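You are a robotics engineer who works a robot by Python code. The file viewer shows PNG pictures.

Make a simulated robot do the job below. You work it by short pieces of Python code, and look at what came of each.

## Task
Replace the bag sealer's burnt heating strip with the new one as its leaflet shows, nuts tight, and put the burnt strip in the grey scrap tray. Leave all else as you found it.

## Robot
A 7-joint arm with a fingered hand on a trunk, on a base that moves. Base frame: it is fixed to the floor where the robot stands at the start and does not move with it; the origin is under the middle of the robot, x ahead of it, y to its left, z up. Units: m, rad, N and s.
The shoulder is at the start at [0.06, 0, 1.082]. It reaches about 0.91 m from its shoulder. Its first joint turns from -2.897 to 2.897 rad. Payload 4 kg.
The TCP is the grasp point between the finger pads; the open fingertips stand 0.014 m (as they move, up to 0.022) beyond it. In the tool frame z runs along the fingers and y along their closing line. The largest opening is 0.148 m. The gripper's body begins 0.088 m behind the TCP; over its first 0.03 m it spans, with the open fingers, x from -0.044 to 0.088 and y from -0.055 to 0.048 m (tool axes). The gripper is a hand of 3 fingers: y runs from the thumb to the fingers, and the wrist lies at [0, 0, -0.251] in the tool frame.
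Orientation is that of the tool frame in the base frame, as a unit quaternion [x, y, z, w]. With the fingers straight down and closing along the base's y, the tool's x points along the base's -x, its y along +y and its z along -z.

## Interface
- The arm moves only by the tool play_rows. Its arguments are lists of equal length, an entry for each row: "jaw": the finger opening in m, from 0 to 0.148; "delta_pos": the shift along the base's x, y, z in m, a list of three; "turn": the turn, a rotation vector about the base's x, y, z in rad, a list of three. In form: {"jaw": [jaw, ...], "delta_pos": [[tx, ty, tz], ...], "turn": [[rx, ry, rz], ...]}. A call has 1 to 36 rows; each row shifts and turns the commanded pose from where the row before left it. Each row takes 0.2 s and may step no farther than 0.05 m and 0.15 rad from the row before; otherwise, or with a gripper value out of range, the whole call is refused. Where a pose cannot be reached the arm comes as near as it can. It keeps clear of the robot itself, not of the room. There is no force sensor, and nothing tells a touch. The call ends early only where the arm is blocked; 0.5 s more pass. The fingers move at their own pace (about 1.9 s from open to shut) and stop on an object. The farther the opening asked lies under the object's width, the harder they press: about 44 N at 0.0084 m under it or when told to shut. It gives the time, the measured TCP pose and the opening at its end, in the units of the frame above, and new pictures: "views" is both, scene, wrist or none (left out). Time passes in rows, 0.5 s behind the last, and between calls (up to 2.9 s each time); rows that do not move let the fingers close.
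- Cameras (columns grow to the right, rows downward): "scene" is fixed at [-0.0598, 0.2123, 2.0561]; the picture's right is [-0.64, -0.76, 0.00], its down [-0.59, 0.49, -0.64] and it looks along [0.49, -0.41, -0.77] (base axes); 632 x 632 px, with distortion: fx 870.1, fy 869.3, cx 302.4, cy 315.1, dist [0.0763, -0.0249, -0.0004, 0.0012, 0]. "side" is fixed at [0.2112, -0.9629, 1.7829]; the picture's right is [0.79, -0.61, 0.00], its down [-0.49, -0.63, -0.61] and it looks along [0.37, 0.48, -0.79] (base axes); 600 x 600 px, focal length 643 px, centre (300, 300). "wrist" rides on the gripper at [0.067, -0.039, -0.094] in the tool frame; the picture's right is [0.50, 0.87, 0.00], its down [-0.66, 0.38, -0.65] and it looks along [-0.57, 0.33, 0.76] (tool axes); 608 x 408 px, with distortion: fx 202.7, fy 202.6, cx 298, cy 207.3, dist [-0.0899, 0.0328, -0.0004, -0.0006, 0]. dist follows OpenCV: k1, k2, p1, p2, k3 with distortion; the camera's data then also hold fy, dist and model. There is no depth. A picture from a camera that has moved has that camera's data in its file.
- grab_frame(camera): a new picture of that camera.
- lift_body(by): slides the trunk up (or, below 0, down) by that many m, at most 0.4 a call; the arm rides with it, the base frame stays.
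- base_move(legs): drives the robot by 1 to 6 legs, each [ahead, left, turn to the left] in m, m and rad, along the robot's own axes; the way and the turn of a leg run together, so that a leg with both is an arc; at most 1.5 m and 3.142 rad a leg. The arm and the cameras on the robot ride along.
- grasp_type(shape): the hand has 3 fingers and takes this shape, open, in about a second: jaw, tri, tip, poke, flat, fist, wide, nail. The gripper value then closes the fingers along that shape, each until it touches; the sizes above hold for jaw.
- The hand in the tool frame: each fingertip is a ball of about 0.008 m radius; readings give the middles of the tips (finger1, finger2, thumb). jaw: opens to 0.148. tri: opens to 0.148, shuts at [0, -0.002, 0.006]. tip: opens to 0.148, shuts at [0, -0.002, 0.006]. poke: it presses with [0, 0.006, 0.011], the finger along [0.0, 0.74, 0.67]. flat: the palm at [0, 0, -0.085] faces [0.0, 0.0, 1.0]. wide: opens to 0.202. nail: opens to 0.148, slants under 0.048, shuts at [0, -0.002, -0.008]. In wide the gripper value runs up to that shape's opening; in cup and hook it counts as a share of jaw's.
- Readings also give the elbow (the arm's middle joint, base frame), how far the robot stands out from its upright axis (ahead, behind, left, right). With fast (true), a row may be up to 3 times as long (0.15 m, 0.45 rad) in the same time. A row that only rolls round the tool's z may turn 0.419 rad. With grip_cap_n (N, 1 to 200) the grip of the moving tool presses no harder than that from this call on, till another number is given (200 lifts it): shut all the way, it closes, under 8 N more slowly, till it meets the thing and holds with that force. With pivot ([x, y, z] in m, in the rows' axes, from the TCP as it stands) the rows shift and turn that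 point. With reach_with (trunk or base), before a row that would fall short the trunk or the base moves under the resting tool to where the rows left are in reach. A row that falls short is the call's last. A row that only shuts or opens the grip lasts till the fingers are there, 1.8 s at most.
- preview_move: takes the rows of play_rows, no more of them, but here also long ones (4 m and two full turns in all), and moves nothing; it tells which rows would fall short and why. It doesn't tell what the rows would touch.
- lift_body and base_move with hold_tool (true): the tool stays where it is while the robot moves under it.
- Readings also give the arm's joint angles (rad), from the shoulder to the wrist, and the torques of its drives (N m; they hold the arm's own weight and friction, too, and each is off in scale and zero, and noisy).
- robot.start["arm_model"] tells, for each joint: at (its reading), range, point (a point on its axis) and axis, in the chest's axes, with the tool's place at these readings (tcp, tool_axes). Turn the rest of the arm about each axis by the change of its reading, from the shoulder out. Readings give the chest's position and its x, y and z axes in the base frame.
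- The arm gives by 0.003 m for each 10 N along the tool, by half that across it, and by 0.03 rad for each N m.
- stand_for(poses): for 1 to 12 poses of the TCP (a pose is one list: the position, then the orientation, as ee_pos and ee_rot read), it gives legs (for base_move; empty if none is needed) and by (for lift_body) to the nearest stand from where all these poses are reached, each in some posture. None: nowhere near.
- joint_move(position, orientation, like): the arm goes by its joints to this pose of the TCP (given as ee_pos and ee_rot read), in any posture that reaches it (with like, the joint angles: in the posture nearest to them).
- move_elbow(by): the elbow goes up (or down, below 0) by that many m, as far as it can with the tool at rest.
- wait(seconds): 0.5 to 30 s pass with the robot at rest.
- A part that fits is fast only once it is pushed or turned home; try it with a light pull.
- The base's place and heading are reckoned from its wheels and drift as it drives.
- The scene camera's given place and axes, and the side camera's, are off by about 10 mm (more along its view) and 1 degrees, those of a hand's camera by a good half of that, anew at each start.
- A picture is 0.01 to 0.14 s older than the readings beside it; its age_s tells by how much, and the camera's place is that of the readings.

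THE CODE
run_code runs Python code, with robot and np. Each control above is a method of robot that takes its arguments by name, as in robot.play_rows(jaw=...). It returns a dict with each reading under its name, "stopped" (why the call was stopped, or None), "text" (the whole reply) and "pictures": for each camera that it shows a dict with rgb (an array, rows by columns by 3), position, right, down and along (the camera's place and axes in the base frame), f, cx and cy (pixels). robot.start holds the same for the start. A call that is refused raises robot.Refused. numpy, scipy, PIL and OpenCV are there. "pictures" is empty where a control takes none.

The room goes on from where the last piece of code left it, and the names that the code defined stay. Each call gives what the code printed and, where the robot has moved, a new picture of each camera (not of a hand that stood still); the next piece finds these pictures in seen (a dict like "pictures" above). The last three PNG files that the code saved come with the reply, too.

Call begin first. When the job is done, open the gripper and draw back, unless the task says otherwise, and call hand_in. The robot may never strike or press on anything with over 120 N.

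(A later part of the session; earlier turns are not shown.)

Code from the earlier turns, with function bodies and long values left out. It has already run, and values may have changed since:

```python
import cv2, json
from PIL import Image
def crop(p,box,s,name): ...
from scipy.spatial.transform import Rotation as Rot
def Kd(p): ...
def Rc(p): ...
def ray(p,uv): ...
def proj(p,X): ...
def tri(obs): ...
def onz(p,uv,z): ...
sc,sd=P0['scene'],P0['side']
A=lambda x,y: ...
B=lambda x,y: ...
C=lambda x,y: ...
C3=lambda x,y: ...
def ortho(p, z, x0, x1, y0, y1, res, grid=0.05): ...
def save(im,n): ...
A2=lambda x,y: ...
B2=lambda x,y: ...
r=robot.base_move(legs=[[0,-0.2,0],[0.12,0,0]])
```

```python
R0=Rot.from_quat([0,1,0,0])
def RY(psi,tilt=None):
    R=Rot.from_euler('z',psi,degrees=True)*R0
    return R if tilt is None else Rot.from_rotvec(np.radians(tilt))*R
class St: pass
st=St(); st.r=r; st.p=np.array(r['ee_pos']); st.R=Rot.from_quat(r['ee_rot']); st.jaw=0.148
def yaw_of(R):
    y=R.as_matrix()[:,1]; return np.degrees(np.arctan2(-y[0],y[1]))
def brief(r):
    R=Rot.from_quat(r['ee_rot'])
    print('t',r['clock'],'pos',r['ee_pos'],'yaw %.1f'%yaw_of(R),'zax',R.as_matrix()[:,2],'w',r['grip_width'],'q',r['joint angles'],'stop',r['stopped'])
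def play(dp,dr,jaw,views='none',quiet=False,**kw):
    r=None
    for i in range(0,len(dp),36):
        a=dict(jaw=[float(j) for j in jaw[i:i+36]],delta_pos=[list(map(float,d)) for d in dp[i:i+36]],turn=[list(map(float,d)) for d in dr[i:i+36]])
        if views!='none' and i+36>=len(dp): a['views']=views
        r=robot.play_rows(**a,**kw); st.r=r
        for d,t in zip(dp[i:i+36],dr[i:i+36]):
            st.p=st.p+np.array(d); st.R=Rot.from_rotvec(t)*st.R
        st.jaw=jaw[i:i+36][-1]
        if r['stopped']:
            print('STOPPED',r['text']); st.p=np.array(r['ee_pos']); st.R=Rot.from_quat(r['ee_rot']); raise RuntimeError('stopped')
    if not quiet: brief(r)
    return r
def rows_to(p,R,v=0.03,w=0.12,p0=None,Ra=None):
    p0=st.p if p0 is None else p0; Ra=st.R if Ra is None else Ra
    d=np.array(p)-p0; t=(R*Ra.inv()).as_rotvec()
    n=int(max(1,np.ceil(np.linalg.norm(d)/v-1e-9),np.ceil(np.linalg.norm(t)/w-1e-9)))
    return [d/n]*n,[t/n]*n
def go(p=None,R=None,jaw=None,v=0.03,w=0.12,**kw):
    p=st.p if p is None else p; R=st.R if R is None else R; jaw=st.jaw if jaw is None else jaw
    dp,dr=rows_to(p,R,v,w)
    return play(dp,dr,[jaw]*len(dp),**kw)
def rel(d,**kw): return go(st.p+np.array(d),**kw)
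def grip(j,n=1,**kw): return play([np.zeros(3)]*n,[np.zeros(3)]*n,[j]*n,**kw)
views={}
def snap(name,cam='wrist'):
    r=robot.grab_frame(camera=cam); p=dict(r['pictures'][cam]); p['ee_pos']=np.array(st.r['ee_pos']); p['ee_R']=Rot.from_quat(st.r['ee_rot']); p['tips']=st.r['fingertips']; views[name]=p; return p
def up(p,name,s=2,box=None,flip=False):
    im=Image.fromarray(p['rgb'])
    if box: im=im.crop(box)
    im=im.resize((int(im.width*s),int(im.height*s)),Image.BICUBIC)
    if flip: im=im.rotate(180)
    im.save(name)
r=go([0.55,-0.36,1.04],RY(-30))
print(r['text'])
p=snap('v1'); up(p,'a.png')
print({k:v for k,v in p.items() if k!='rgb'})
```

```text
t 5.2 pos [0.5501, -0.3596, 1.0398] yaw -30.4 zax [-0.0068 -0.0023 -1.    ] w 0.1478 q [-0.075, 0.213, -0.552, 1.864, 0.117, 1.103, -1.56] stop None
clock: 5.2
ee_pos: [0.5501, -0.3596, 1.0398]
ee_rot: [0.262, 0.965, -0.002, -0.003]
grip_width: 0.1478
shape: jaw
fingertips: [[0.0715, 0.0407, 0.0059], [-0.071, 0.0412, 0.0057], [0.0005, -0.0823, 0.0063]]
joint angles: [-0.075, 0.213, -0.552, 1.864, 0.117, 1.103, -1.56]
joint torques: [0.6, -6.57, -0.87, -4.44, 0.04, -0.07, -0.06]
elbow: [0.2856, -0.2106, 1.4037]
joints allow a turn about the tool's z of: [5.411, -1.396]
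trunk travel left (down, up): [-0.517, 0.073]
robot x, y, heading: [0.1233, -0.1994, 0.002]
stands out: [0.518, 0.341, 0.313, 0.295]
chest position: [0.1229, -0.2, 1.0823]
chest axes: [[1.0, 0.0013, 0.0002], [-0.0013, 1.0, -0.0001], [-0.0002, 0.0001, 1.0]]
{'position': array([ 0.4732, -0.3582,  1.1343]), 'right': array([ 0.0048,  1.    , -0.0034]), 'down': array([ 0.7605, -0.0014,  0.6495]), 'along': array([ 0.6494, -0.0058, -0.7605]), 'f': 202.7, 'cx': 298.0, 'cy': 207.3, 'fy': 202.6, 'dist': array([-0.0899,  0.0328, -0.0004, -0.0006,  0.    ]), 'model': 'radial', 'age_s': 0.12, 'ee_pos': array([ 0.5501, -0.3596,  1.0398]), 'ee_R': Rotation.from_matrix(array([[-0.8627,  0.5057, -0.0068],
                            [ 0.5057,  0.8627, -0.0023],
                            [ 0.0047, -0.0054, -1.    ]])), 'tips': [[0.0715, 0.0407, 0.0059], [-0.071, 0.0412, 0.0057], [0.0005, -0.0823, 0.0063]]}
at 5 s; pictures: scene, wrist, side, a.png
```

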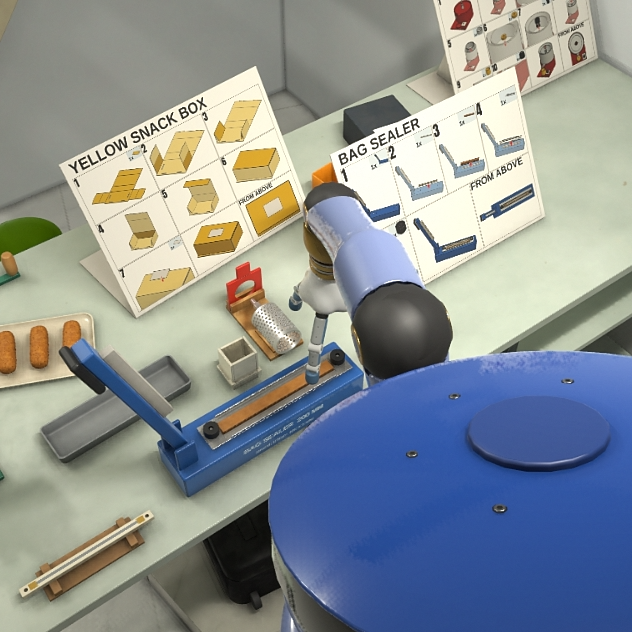

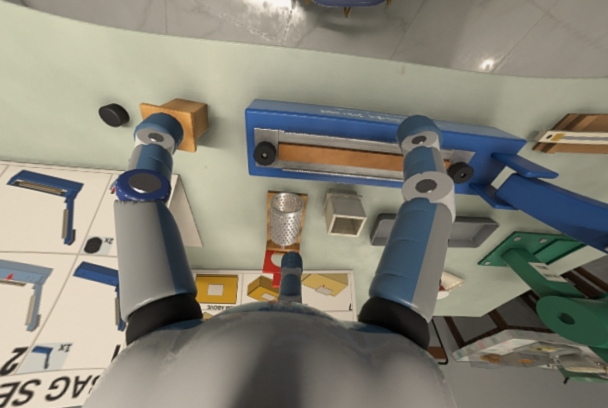

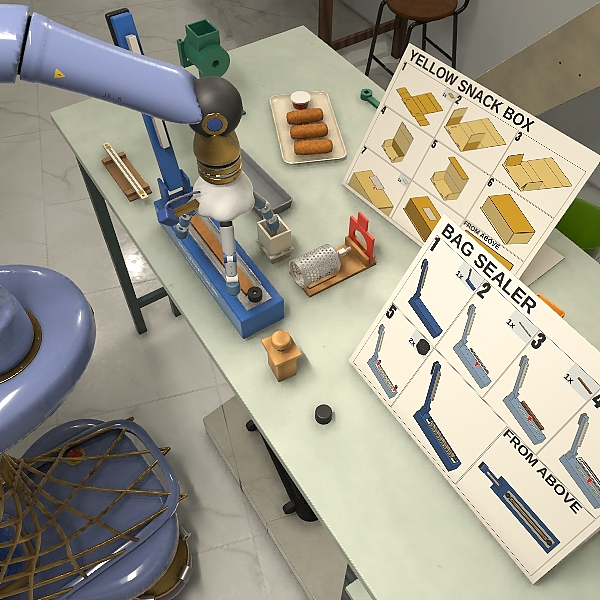

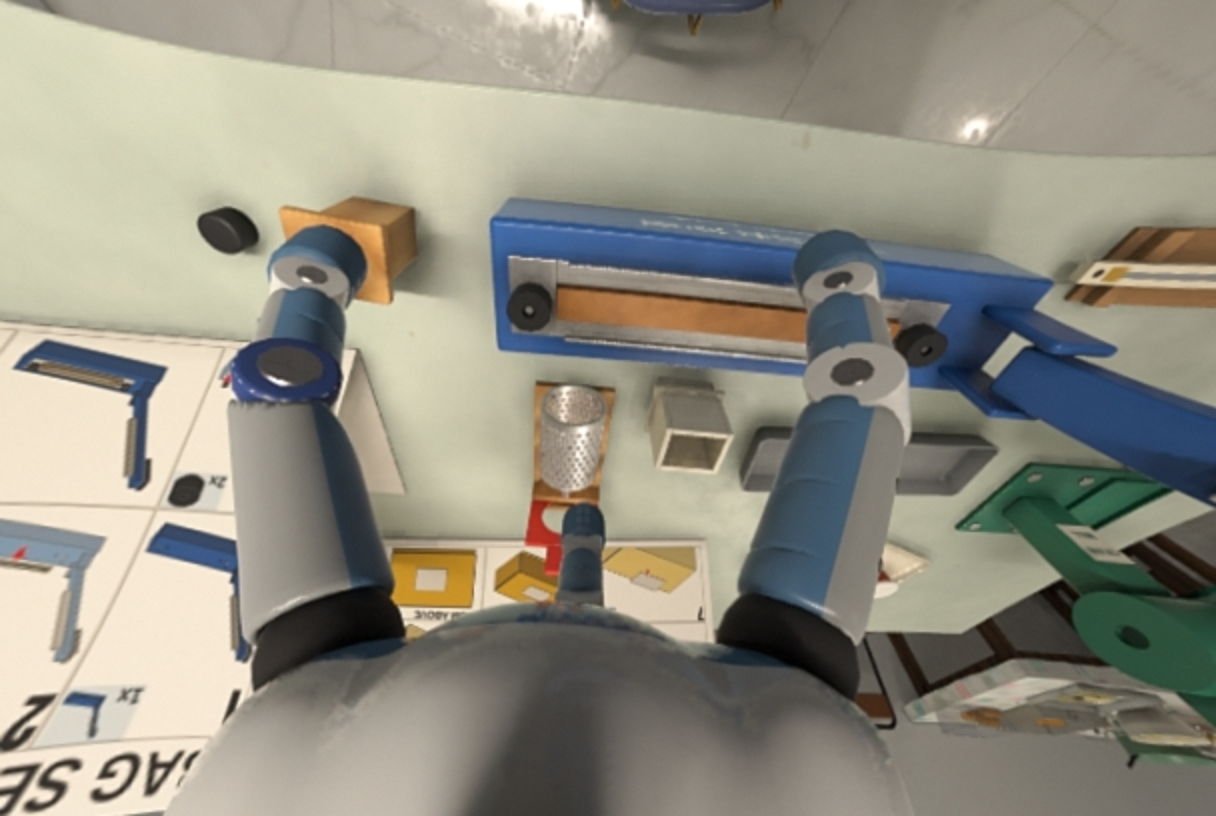

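```python
def prev(p,R):
    dp,dr=rows_to(p,R,0.05,0.15)
    r=robot.preview_move(jaw=[st.jaw]*len(dp),delta_pos=[list(map(float,d)) for d in dp],turn=[list(map(float,d)) for d in dr]); print(r['text']); return r
Rl=RY(-50,tilt=[-8,-20,0])
print(Rl.as_matrix()[:,2])
prev([0.60,-0.75,1.07],Rl)
```

```text
[ 0.3409 -0.1364 -0.9302]
every row is in reach
fingertips at the last pose, as now bent (base frame): [[0.591, -0.67, 1.048], [0.674, -0.776, 1.094], [0.542, -0.803, 1.05]]
at 5 s; pictures: scene, wrist, side
```

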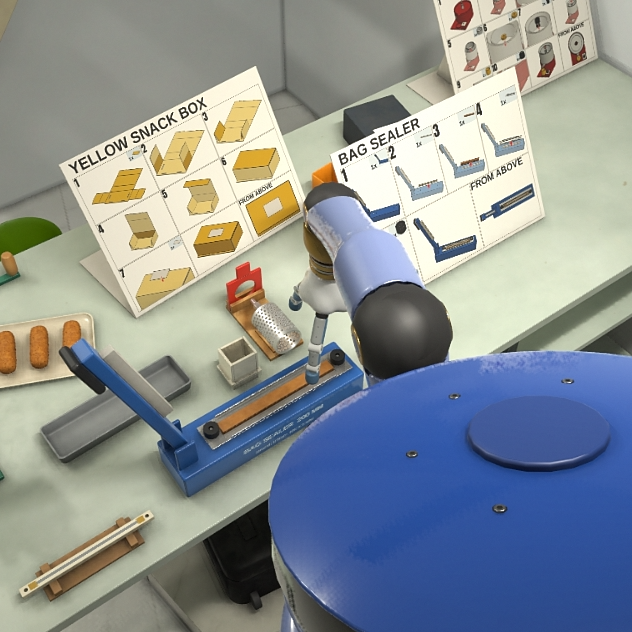

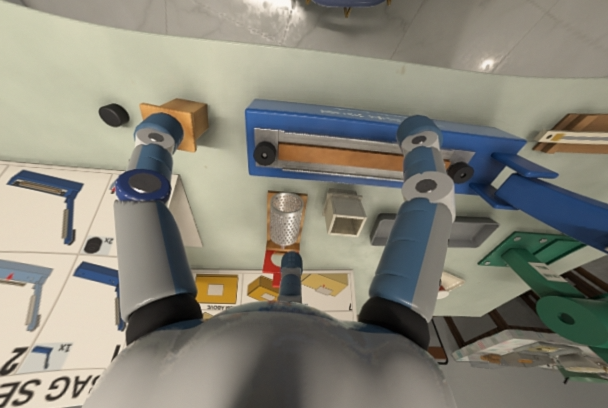

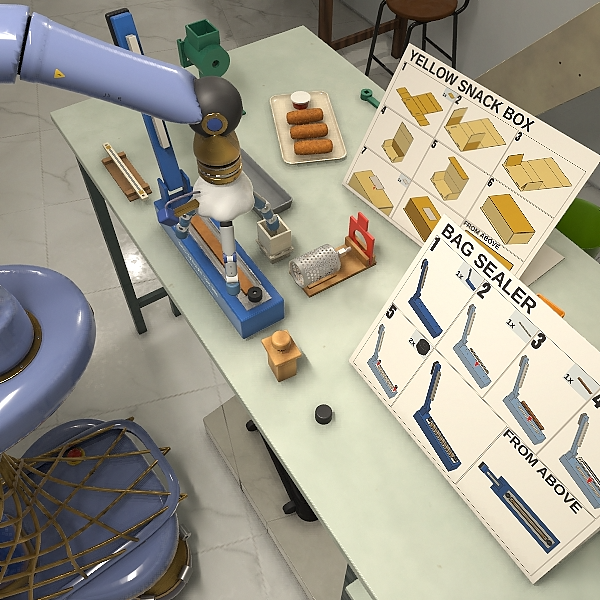

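```python
r=go([0.60,-0.75,1.07],Rl)
p=snap('leaf1'); up(p,'a.png',3,box=(80,40,520,330),flip=True)
```

```text
t 8.4 pos [0.6009, -0.7487, 1.0706] yaw -48.4 zax [ 0.3386 -0.1388 -0.9306] w 0.1478 q [0.852, 0.962, -0.496, 0.602, 0.654, 1.358, -1.838] stop None
at 8 s; pictures: scene, wrist, side, a.png
```

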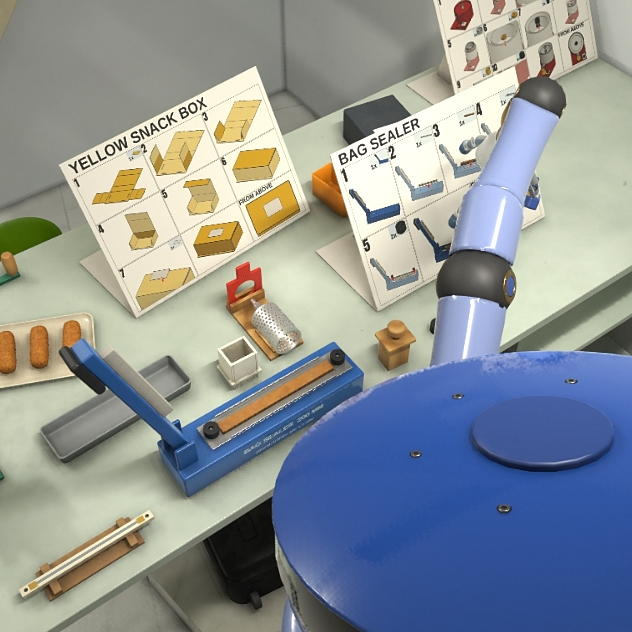

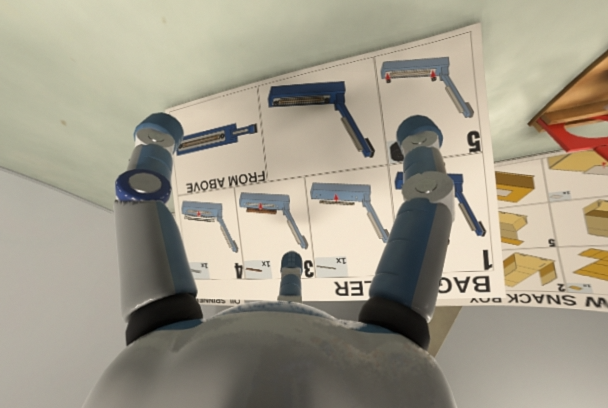

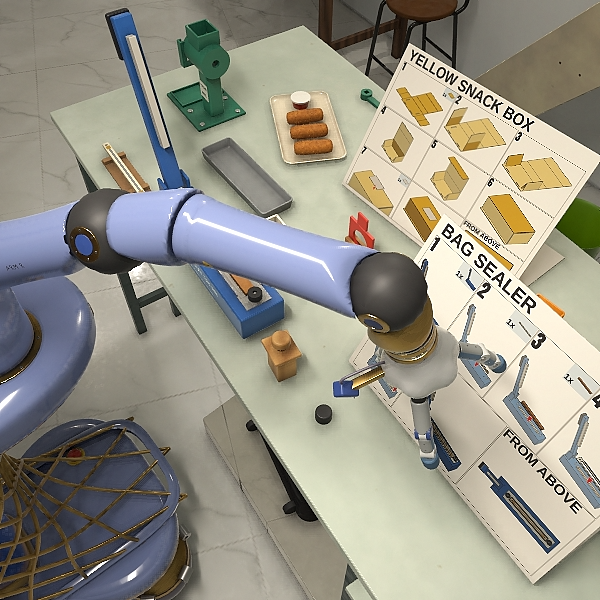

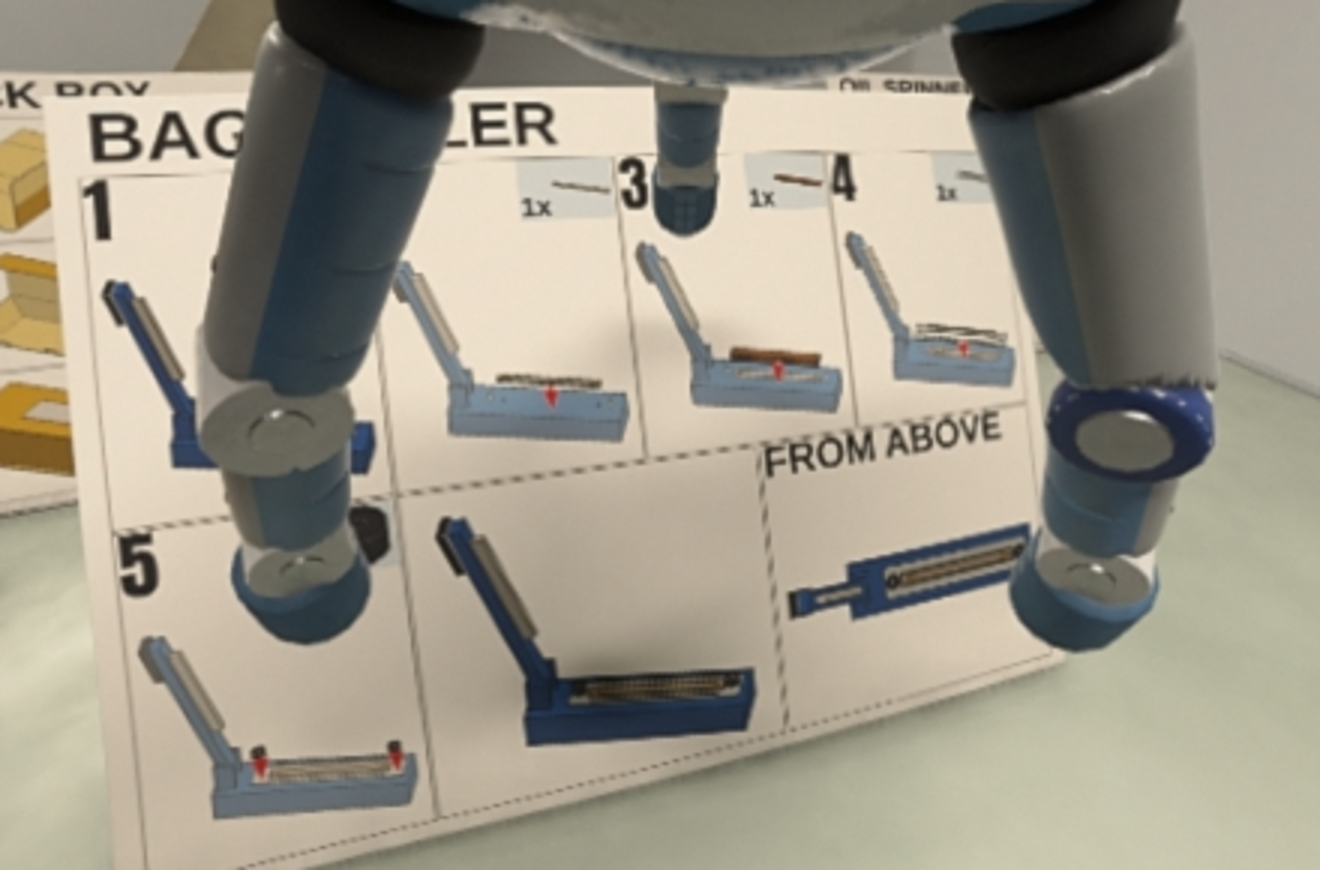

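```python
go([0.55,-0.40,1.06],RY(-30))
def still(n=3): return grip(st.jaw,n,quiet=True)
plan=[('c1',[0.60,-0.385,0.985],-30),('c2',[0.58,-0.33,0.965],-120),('c3',[0.55,-0.36,0.985],-210),('c4',[0.56,-0.28,1.0],-120),('c5',[0.60,-0.26,0.985],-30),('c6',[0.57,-0.33,0.975],30)]
for n,p_,y in plan[:1]:
    go(p_,RY(y)); still(); brief(st.r); snap(n); up(views[n],'a.png')
```

```text
t 11.2 pos [0.5499, -0.4007, 1.0622] yaw -30.3 zax [-0.0016 -0.0058 -1.    ] w 0.1478 q [0.005, 0.244, -0.578, 1.761, 0.138, 1.176, -1.665] stop None
t 12.4 pos [0.5994, -0.3861, 0.984] yaw -30.3 zax [-0.0044 -0.0009 -1.    ] w 0.1478 q [0.0, 0.449, -0.538, 1.738, 0.258, 1.028, -1.67] stop None
t 13.0 pos [0.5994, -0.3859, 0.9841] yaw -30.3 zax [-0.0025 -0.0014 -1.    ] w 0.1478 q [0.0, 0.447, -0.538, 1.742, 0.258, 1.026, -1.67] stop None
at 13 s; pictures: scene, wrist, side, a.png
```

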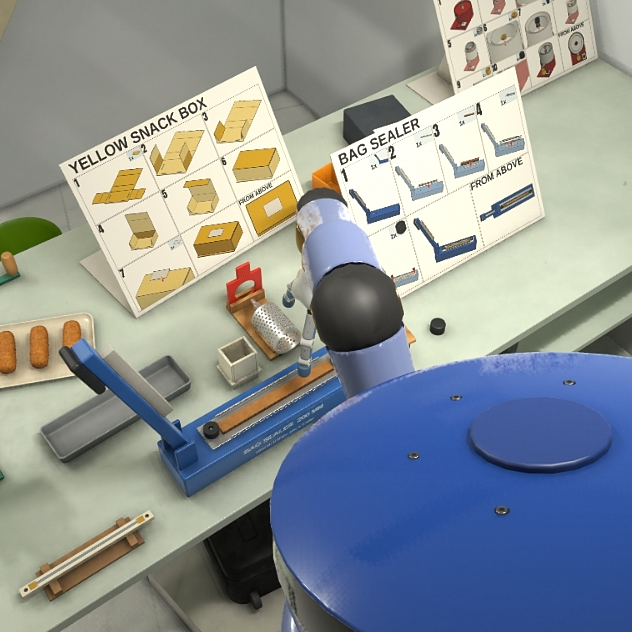

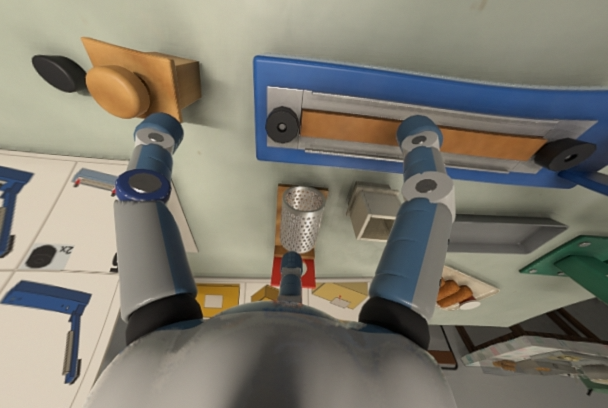

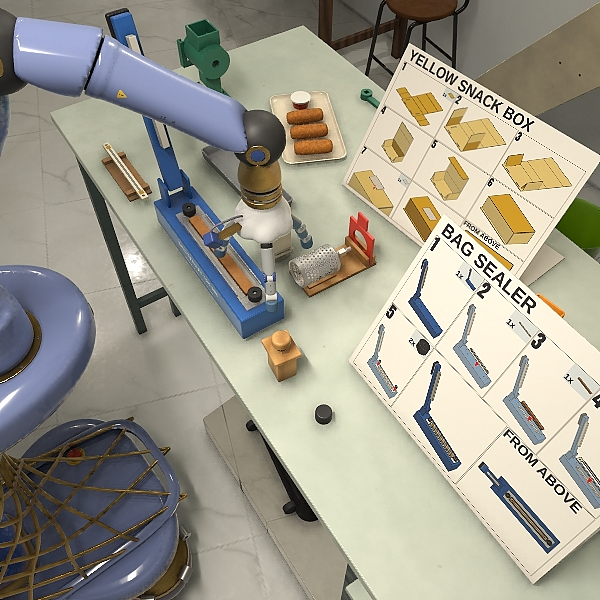

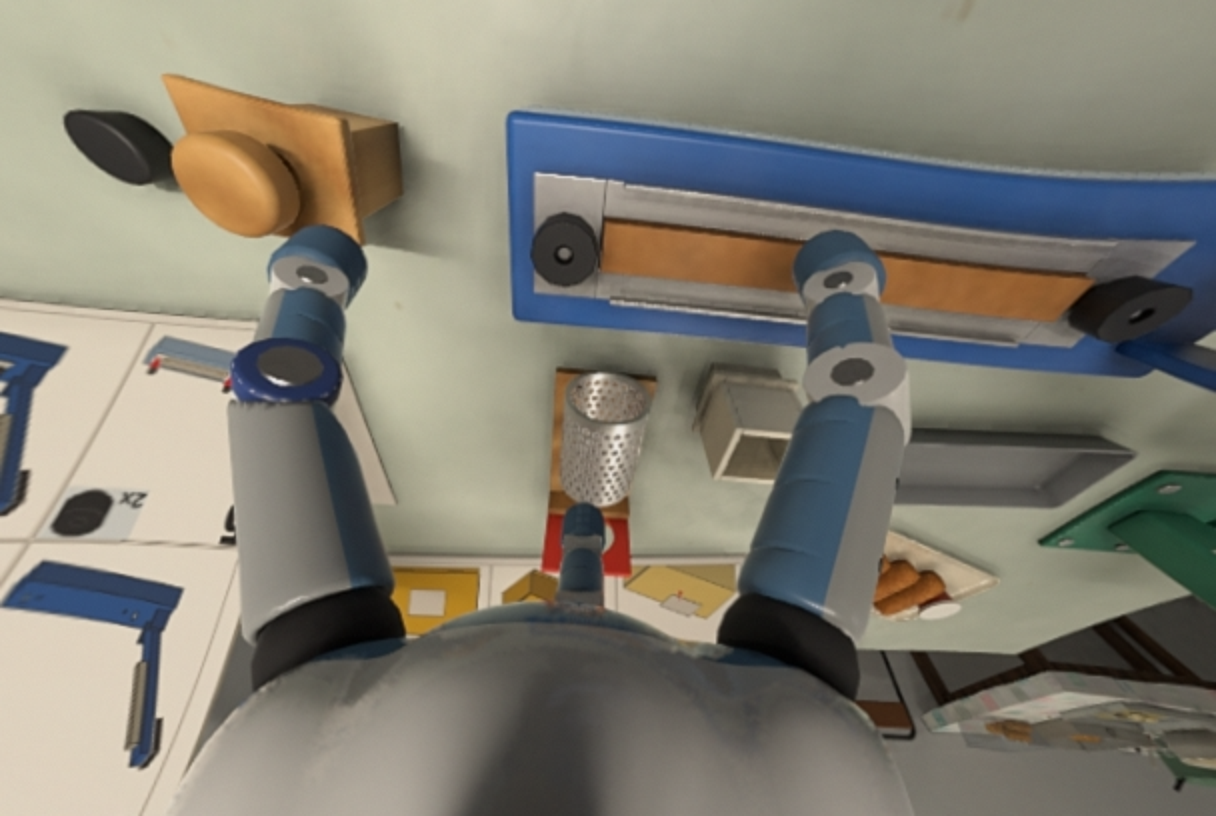

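```python
plan=[('c2',[0.58,-0.36,0.972],-120),('c3',[0.53,-0.36,0.985],-210),('c4',[0.56,-0.27,0.99],-120),('c5',[0.60,-0.23,0.985],-30),('c6',[0.57,-0.23,0.975],30),('c7',[0.565,-0.385,0.975],30)]
for n,p_,y in plan:
    go(p_,RY(y),quiet=True); still(); brief(st.r); snap(n)
def mosaic(names,fn,s=1.0,cols=2):
    ims=[cv2.resize(views[n]['rgb'],None,fx=s,fy=s,interpolation=cv2.INTER_CUBIC) for n in names]
    while len(ims)%cols: ims.append(np.zeros_like(ims[0]))
    save(np.vstack([np.hstack(ims[i:i+cols]) for i in range(0,len(ims),cols)]),fn)
mosaic(['c2','c3'],'a.png',2,1);mosaic(['c4','c5'],'b.png',2,1);mosaic(['c6','c7'],'c.png',2,1)
```

```text
t 16.9 pos [0.5798, -0.3604, 0.9729] yaw -120.2 zax [-0.0017 -0.001  -1.    ] w 0.1478 q [-0.323, 0.485, -0.895, 1.869, 0.445, 1.002, -0.237] stop None
t 20.9 pos [0.5301, -0.3587, 0.9834] yaw 150.1 zax [ 0.0044  0.0009 -1.    ] w 0.1478 q [-0.641, 0.572, -1.363, 2.025, 0.648, 1.08, 1.07] stop None
t 25.0 pos [0.5599, -0.27, 0.9905] yaw -120.0 zax [-0.002   0.0035 -1.    ] w 0.1478 q [-0.668, 0.328, -0.998, 2.012, 0.335, 0.976, 0.03] stop None
t 28.9 pos [0.6, -0.2299, 0.9851] yaw -30.3 zax [-0.0058  0.0016 -1.    ] w 0.1478 q [-0.443, 0.358, -0.623, 1.885, 0.244, 0.983, -1.33] stop None
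t 31.8 pos [0.5712, -0.2295, 0.9742] yaw 29.8 zax [ 0.001  -0.0039 -1.    ] w 0.1478 q [-0.284, 0.257, -0.408, 2.014, 0.122, 0.894, -2.279] stop None
t 34.1 pos [0.5659, -0.3827, 0.9764] yaw 29.9 zax [-0.0014 -0.0024 -1.    ] w 0.1478 q [0.038, 0.368, -0.494, 1.874, 0.209, 0.949, -2.719] stop None
at 34 s; pictures: scene, wrist, side, a.png, b.png, c.png
```

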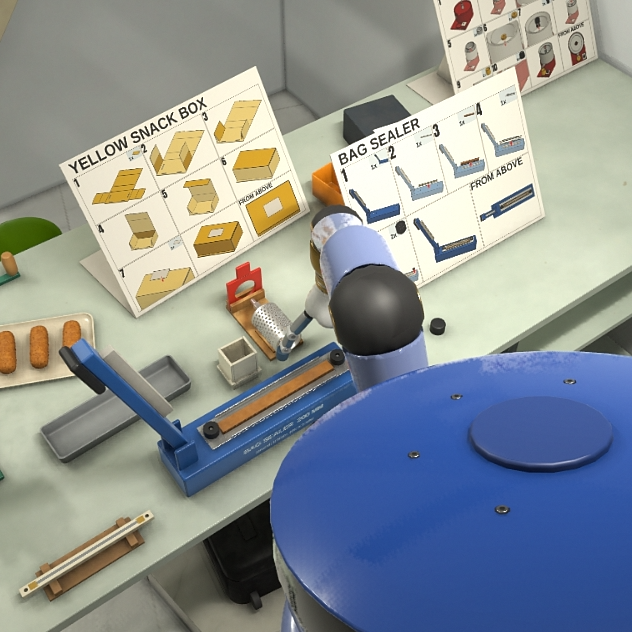

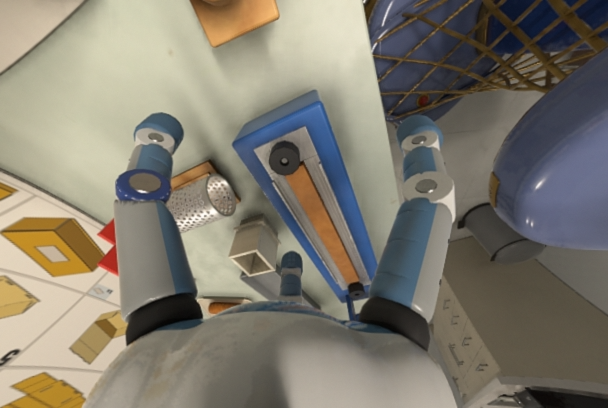

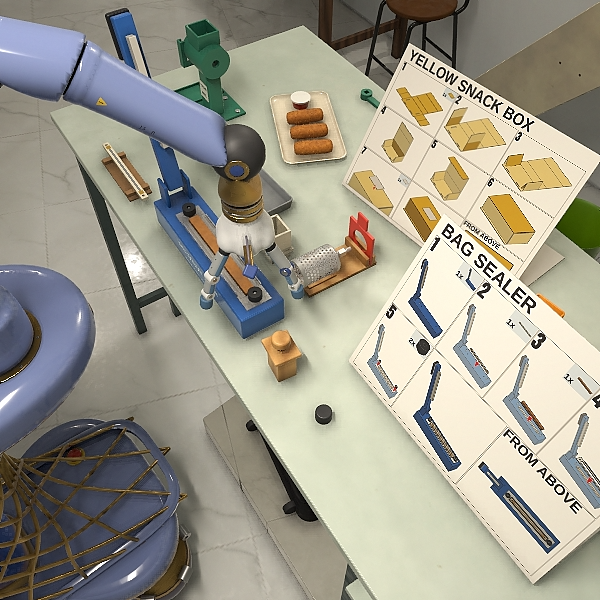

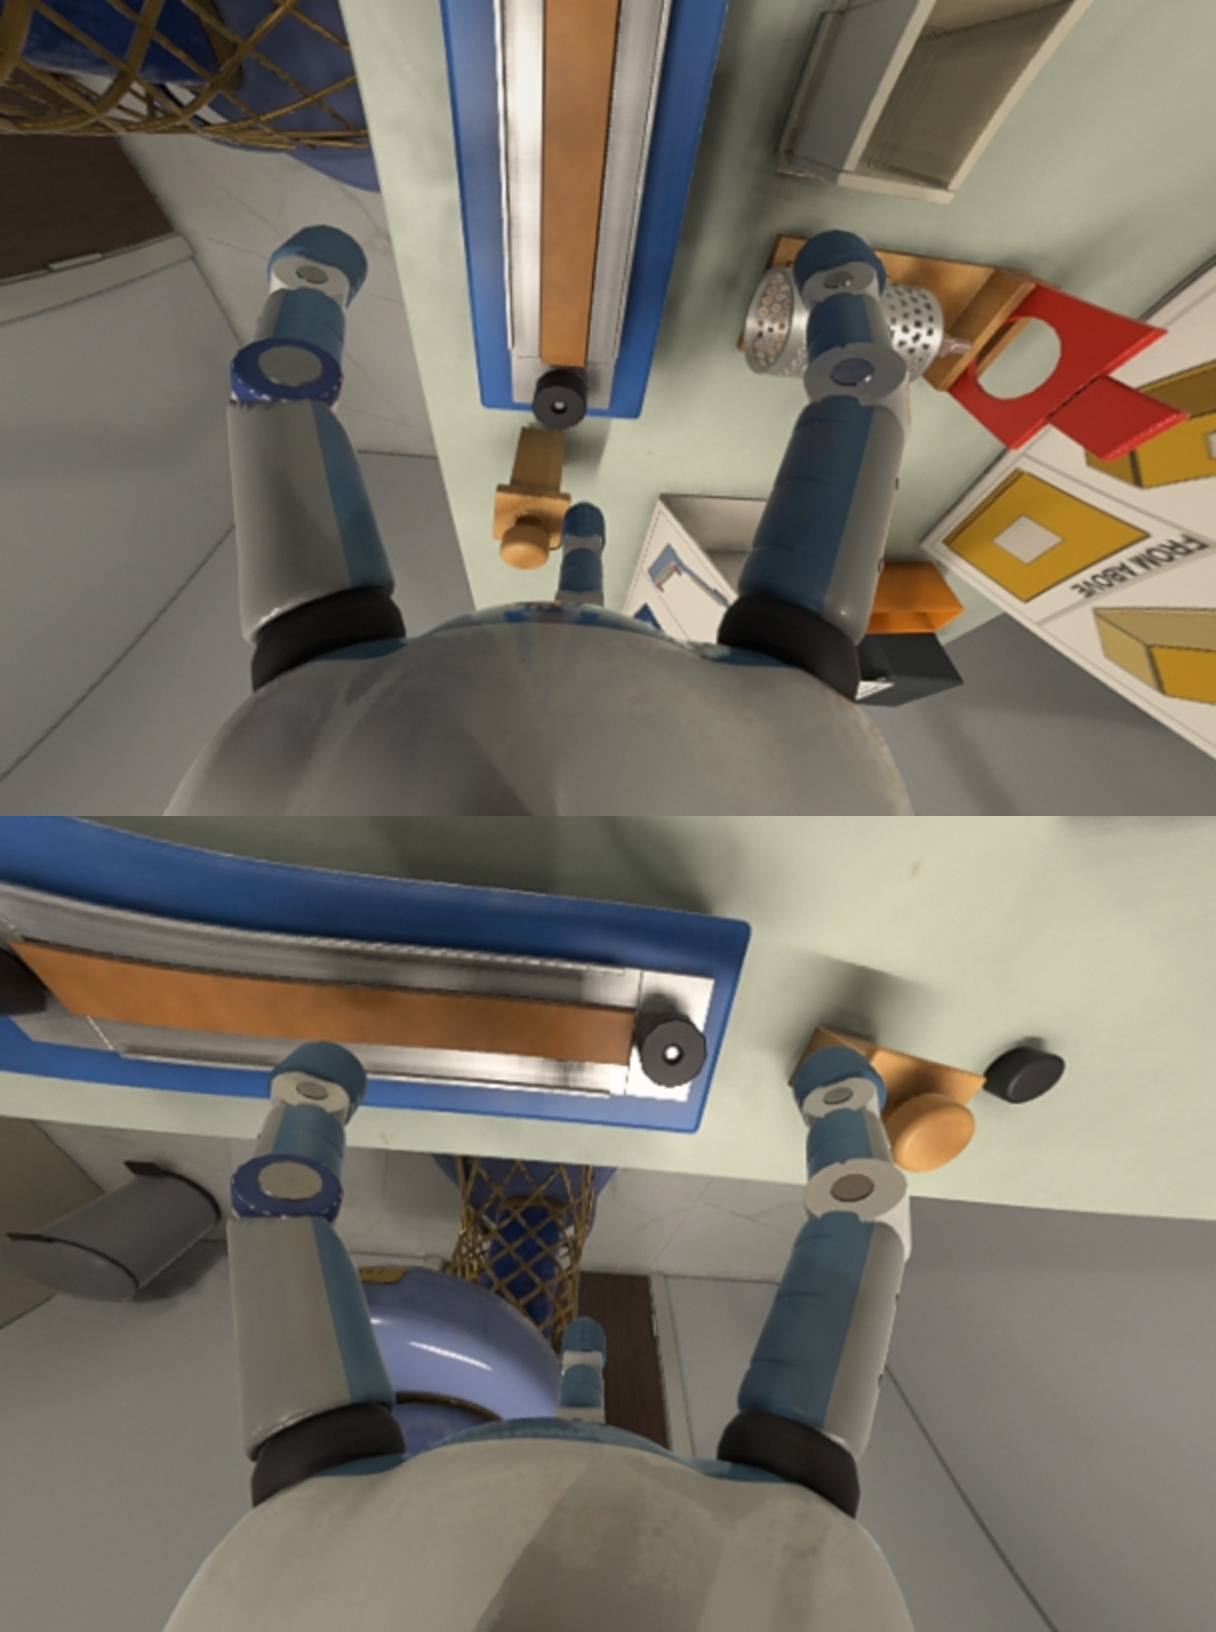

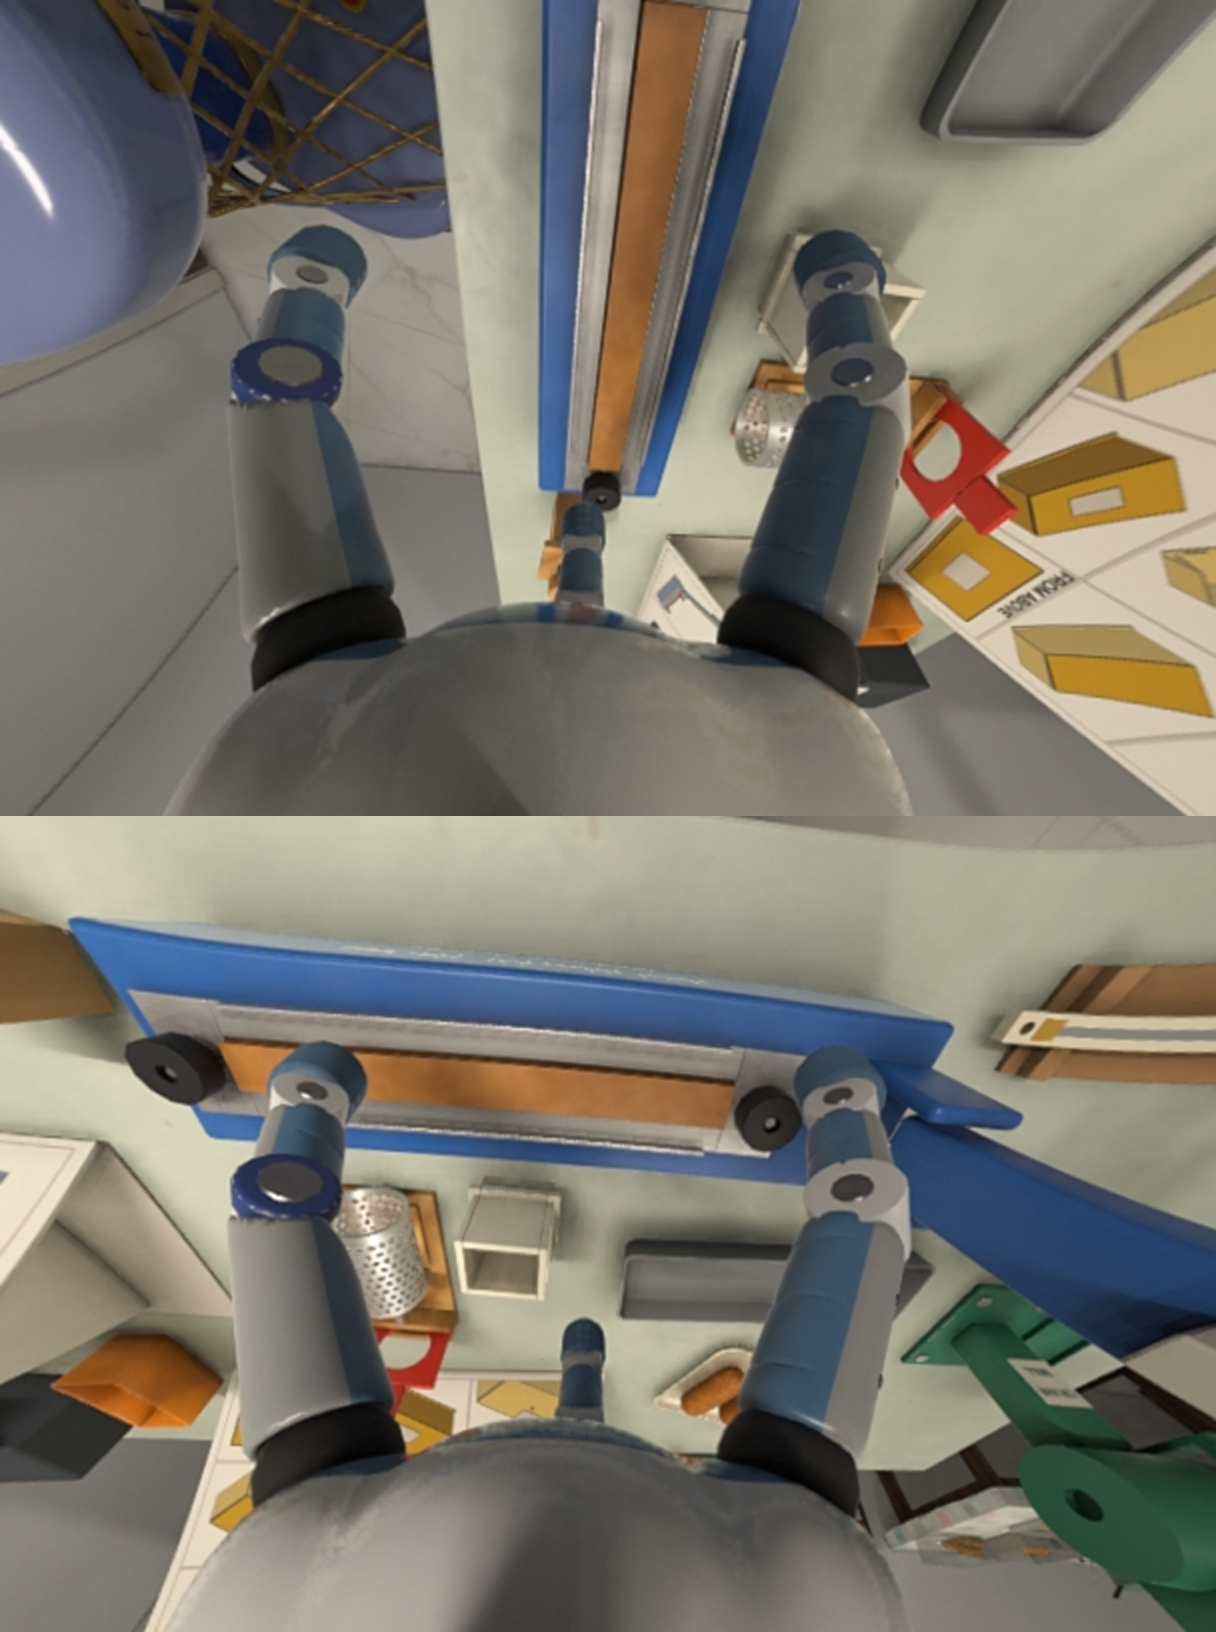

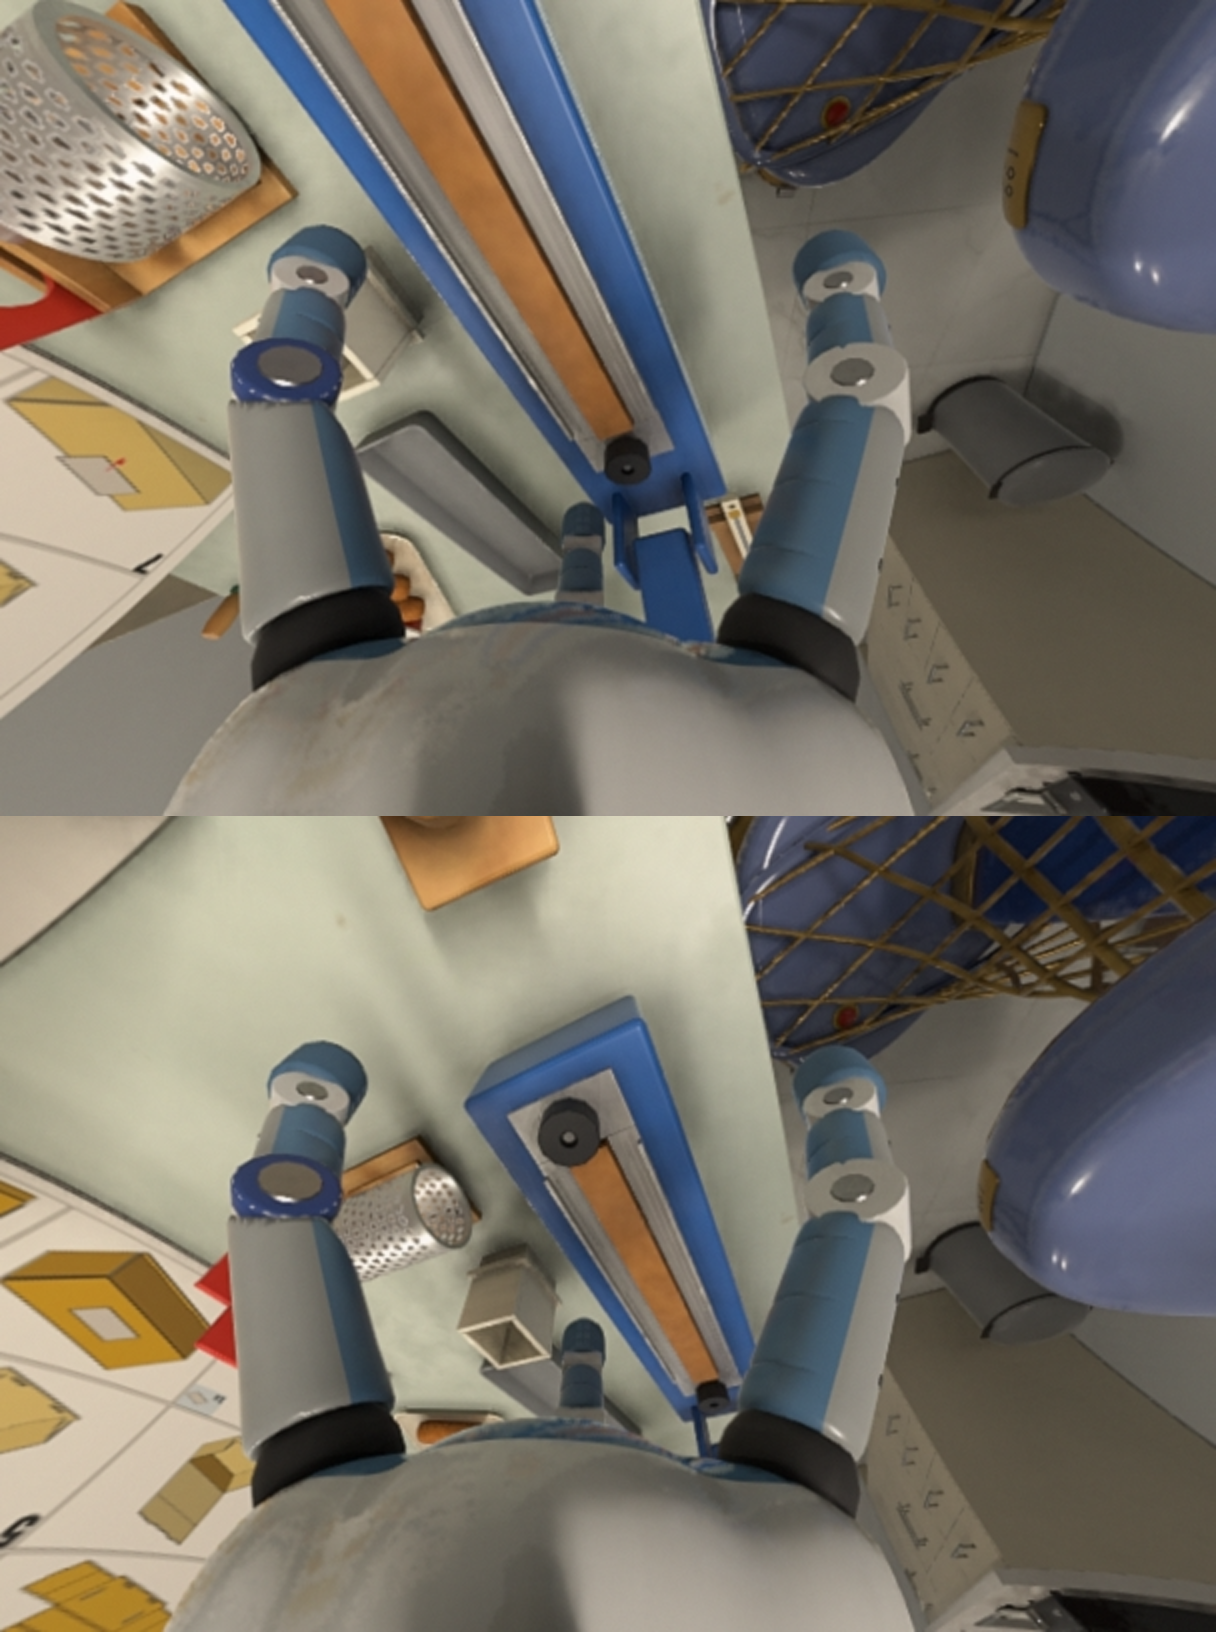

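```python
from scipy.optimize import least_squares
obs2={
'c1':{'nutR':(564,254),'fNR':(535,173),'fFR':(533,292),'cNR':(604,221),'cFR':(600,273),'nutL':(1142,316),'fNL':(1195,241),'cNL':(1092,277),'cFL':(1058,320),'spot':(399,306)},
'c2':{'nutR':(559,406),'cNR':(542,363),'cFR':(585,366),'spot':(650,453)},
'c3':{'nutR':(672,236),'fFR':(714,163),'fNR':(688,285),'cFR':(634,194),'cNR':(629,249),'spot':(914,52)},
'c4':{'nutR':(601,498),'cNL':(644,1),'cFL':(707,8)},
'c5':{'nutR':(167,257),'nutL':(770,307),'fNR':(129,174),'cNR':(222,226),'cNL':(735,267),'cFL':(727,313),'fFL':(768,341)},
'c6':{'nutL':(627,468),'fNL':(672,447),'cNL':(633,425)},
'c7':{'nutR':(569,322),'fNR':(611,252),'fFR':(507,299),'nutL':(713,588),'spot':(341,104)},
'v1':{'nutR':(529,309),'nutL':(925,349),'fNR':(509,256),'fNL':(950,303),'cNR':(559,287),'cFR':(557,319)}}
OBS={v:{k:(x/2-.5,y/2-.5) for k,(x,y) in o.items()} for v,o in obs2.items()}
CAL=np.zeros(6)
def cor(p,cal=None,dv=None):
    cal=CAL if cal is None else cal
    q=dict(p); M=Rc(p).T; u,_,vt=np.linalg.svd(M); M=u@vt
    pos=p['position']+M@cal[:3]; M=M@Rot.from_rotvec(cal[3:6]).as_matrix()
    if dv is not None:
        D=Rot.from_rotvec(dv[3:]).as_matrix(); pos=p['ee_pos']+dv[:3]+D@(pos-p['ee_pos']); M=D@M
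    q['position']=pos; q['right'],q['down'],q['along']=M.T; return q
def BA(OBS,sp=0.0003,sr=0.0015,spx=0.4):
    names=sorted({k for o in OBS.values() for k in o if sum(k in oo for oo in OBS.values())>1}); vs=list(OBS)
    X0=np.array([tri([(views[v],OBS[v][k]) for v in vs if k in OBS[v]])[0] for k in names])
    def f(x,det=False):
        cal=x[:6];dv=x[6:6+6*len(vs)].reshape(-1,6);X=x[6+6*len(vs):].reshape(-1,3);res=[];D={}
        for i,v in enumerate(vs):
            q=cor(views[v],cal,dv[i]); ks=[k for k in OBS[v] if k in names]
            e=proj(q,X[[names.index(k) for k in ks]])-np.array([OBS[v][k] for k in ks]); res.append(e.ravel()/spx); D[v]=dict(zip(ks,np.round(e,1).tolist()))
        if det: return D
        return np.concatenate(res+[cal[:3]/0.005,cal[3:]/0.012,(dv[:,:3]/sp).ravel(),(dv[:,3:]/sr).ravel()])
    s=least_squares(f,np.r_[np.zeros(6+6*len(vs)),X0.ravel()],loss='soft_l1',x_scale=0.001)
    cov=np.linalg.inv(s.jac.T@s.jac); sd_=np.sqrt(np.diag(cov))
    x=s.x
    return x[:6],dict(zip(vs,x[6:6+6*len(vs)].reshape(-1,6))),dict(zip(names,x[6+6*len(vs):].reshape(-1,3))),f(x,True),sd_
CAL,DV,PT,RES,sd_=BA(OBS)
print(CAL,sd_[:6])
for k in PT: print(k,PT[k])
for v in RES: print(v,DV[v],RES[v])
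```

```text
[ 0.0056 -0.0029 -0.0034  0.0032  0.     -0.0075] [0.0004 0.0042 0.0049 0.003  0.0024 0.0024]
cFL [ 0.5978 -0.1688  0.9165]
cFR [ 0.5801 -0.3779  0.9147]
cNL [ 0.5789 -0.1672  0.913 ]
cNR [ 0.5603 -0.3766  0.9137]
fFR [ 0.5904 -0.4067  0.9109]
fNL [ 0.5684 -0.137   0.9082]
fNR [ 0.5438 -0.4022  0.9105]
nutL [ 0.5896 -0.1545  0.9282]
nutR [ 0.5682 -0.3914  0.9271]
spot [ 0.6262 -0.5038  0.8461]
c1 [ 0.      0.0009 -0.0003 -0.0003 -0.     -0.0003] {'nutR': [0.0, -0.1], 'fNR': [-0.1, -0.1], 'fFR': [0.6, 0.2], 'cNR': [0.1, 0.4], 'cFR': [0.3, -0.2], 'nutL': [-0.1, -0.6], 'fNL': [-0.0, 0.1], 'cNL': [-0.1, -0.3], 'cFL': [0.0, 0.7], 'spot': [0.1, -0.3]}
c2 [ 0.0001 -0.0001  0.0001 -0.0003 -0.0003  0.0002] {'nutR': [-0.0, 0.7], 'cNR': [-0.2, -0.3], 'cFR': [0.6, 0.1], 'spot': [0.1, 0.0]}
c3 [ 0.      0.      0.0001 -0.0007 -0.0007 -0.0003] {'nutR': [0.1, 0.8], 'fFR': [0.1, 0.1], 'fNR': [-1.4, -0.2], 'cFR': [0.2, 0.1], 'cNR': [-0.4, -0.9], 'spot': [0.3, -0.0]}
c4 [-0.0003  0.0002  0.0001 -0.      0.0004  0.0013] {'nutR': [0.1, 0.3], 'cNL': [-0.1, 0.0], 'cFL': [-0.2, -0.2]}
c5 [ 0.0002 -0.0008  0.0002 -0.0008  0.0001 -0.0012] {'nutR': [1.6, -0.1], 'nutL': [0.0, 0.4], 'fNR': [-0.3, 0.1], 'cNR': [-0.6, -0.1], 'cNL': [0.1, 0.3], 'cFL': [-1.2, -0.1]}
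c6 [-0.      0.0002  0.0003  0.0008  0.      0.0001] {'nutL': [-0.0, 0.2], 'fNL': [0.6, 0.2], 'cNL': [-0.1, 0.1]}
c7 [-0.0001 -0.0009 -0.0003  0.0002  0.0003  0.0009] {'nutR': [-0.1, -0.3], 'fNR': [-0.5, -0.1], 'fFR': [-0.0, -0.3], 'nutL': [0.6, -0.0], 'spot': [0.3, 0.0]}
v1 [-0.      0.     -0.0002 -0.0004  0.0002 -0.0006] {'nutR': [0.4, 0.3], 'nutL': [-0.1, 0.1], 'fNR': [0.5, -0.2], 'fNL': [-0.3, -0.1], 'cNR': [-0.7, -0.3], 'cFR': [0.1, -0.1]}
at 34 s; pictures: none, as the robot has not moved
```

```python
plan=[('t1',[0.54,-0.36,0.975],RY(-30,[0,-28,0])),('t2',[0.53,-0.35,1.0],RY(-30,[0,20,0])),('t3',[0.57,-0.39,1.0],RY(-120,[25,0,0])),('t4',[0.57,-0.38,0.985],RY(30,[28,0,0])),('t5',[0.575,-0.19,0.985],RY(30,[22,0,0]))]
for n,p_,R in plan:
    go(st.p*[1,1,0]+[0,0,1.01],quiet=True)
    go(np.array(p_)*[1,1,0]+[0,0,1.01],R,quiet=True); go(p_,quiet=True); still(); brief(st.r); snap(n)
mosaic(['t1','t2'],'a.png',2,1);mosaic(['t3','t4'],'b.png',2,1);mosaic(['t5'],'c.png',2,1)
```

```text
t 38.9 pos [0.5387, -0.3568, 0.9748] yaw -27.0 zax [ 0.4711 -0.0037 -0.8821] w 0.1478 q [0.04, 0.042, -0.555, 2.395, 0.796, 0.403, -2.328] stop None
t 43.0 pos [0.5308, -0.3498, 0.9998] yaw -28.7 zax [-0.3411 -0.0017 -0.94  ] w 0.1478 q [-0.075, 0.452, -0.527, 1.73, 0.077, 1.333, -1.515] stop None
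t 48.5 pos [0.5713, -0.3896, 0.9987] yaw -117.8 zax [ 0.0006  0.4218 -0.9067] w 0.1478 q [0.12, 0.611, -0.756, 1.609, 0.689, 1.482, -0.536] stop None
t 55.2 pos [0.5718, -0.3799, 0.9843] yaw 33.3 zax [ 0.003   0.4673 -0.8841] w 0.1478 q [0.473, 0.534, -0.248, 1.637, 0.504, 1.353, -3.005] stop None
t 59.2 pos [0.5752, -0.1897, 0.9852] yaw 31.7 zax [ 0.0004  0.3719 -0.9283] w 0.1478 q [0.077, 0.286, -0.152, 1.977, 0.489, 1.028, -2.606] stop None
at 59 s; pictures: scene, wrist, side, a.png, b.png, c.png
```

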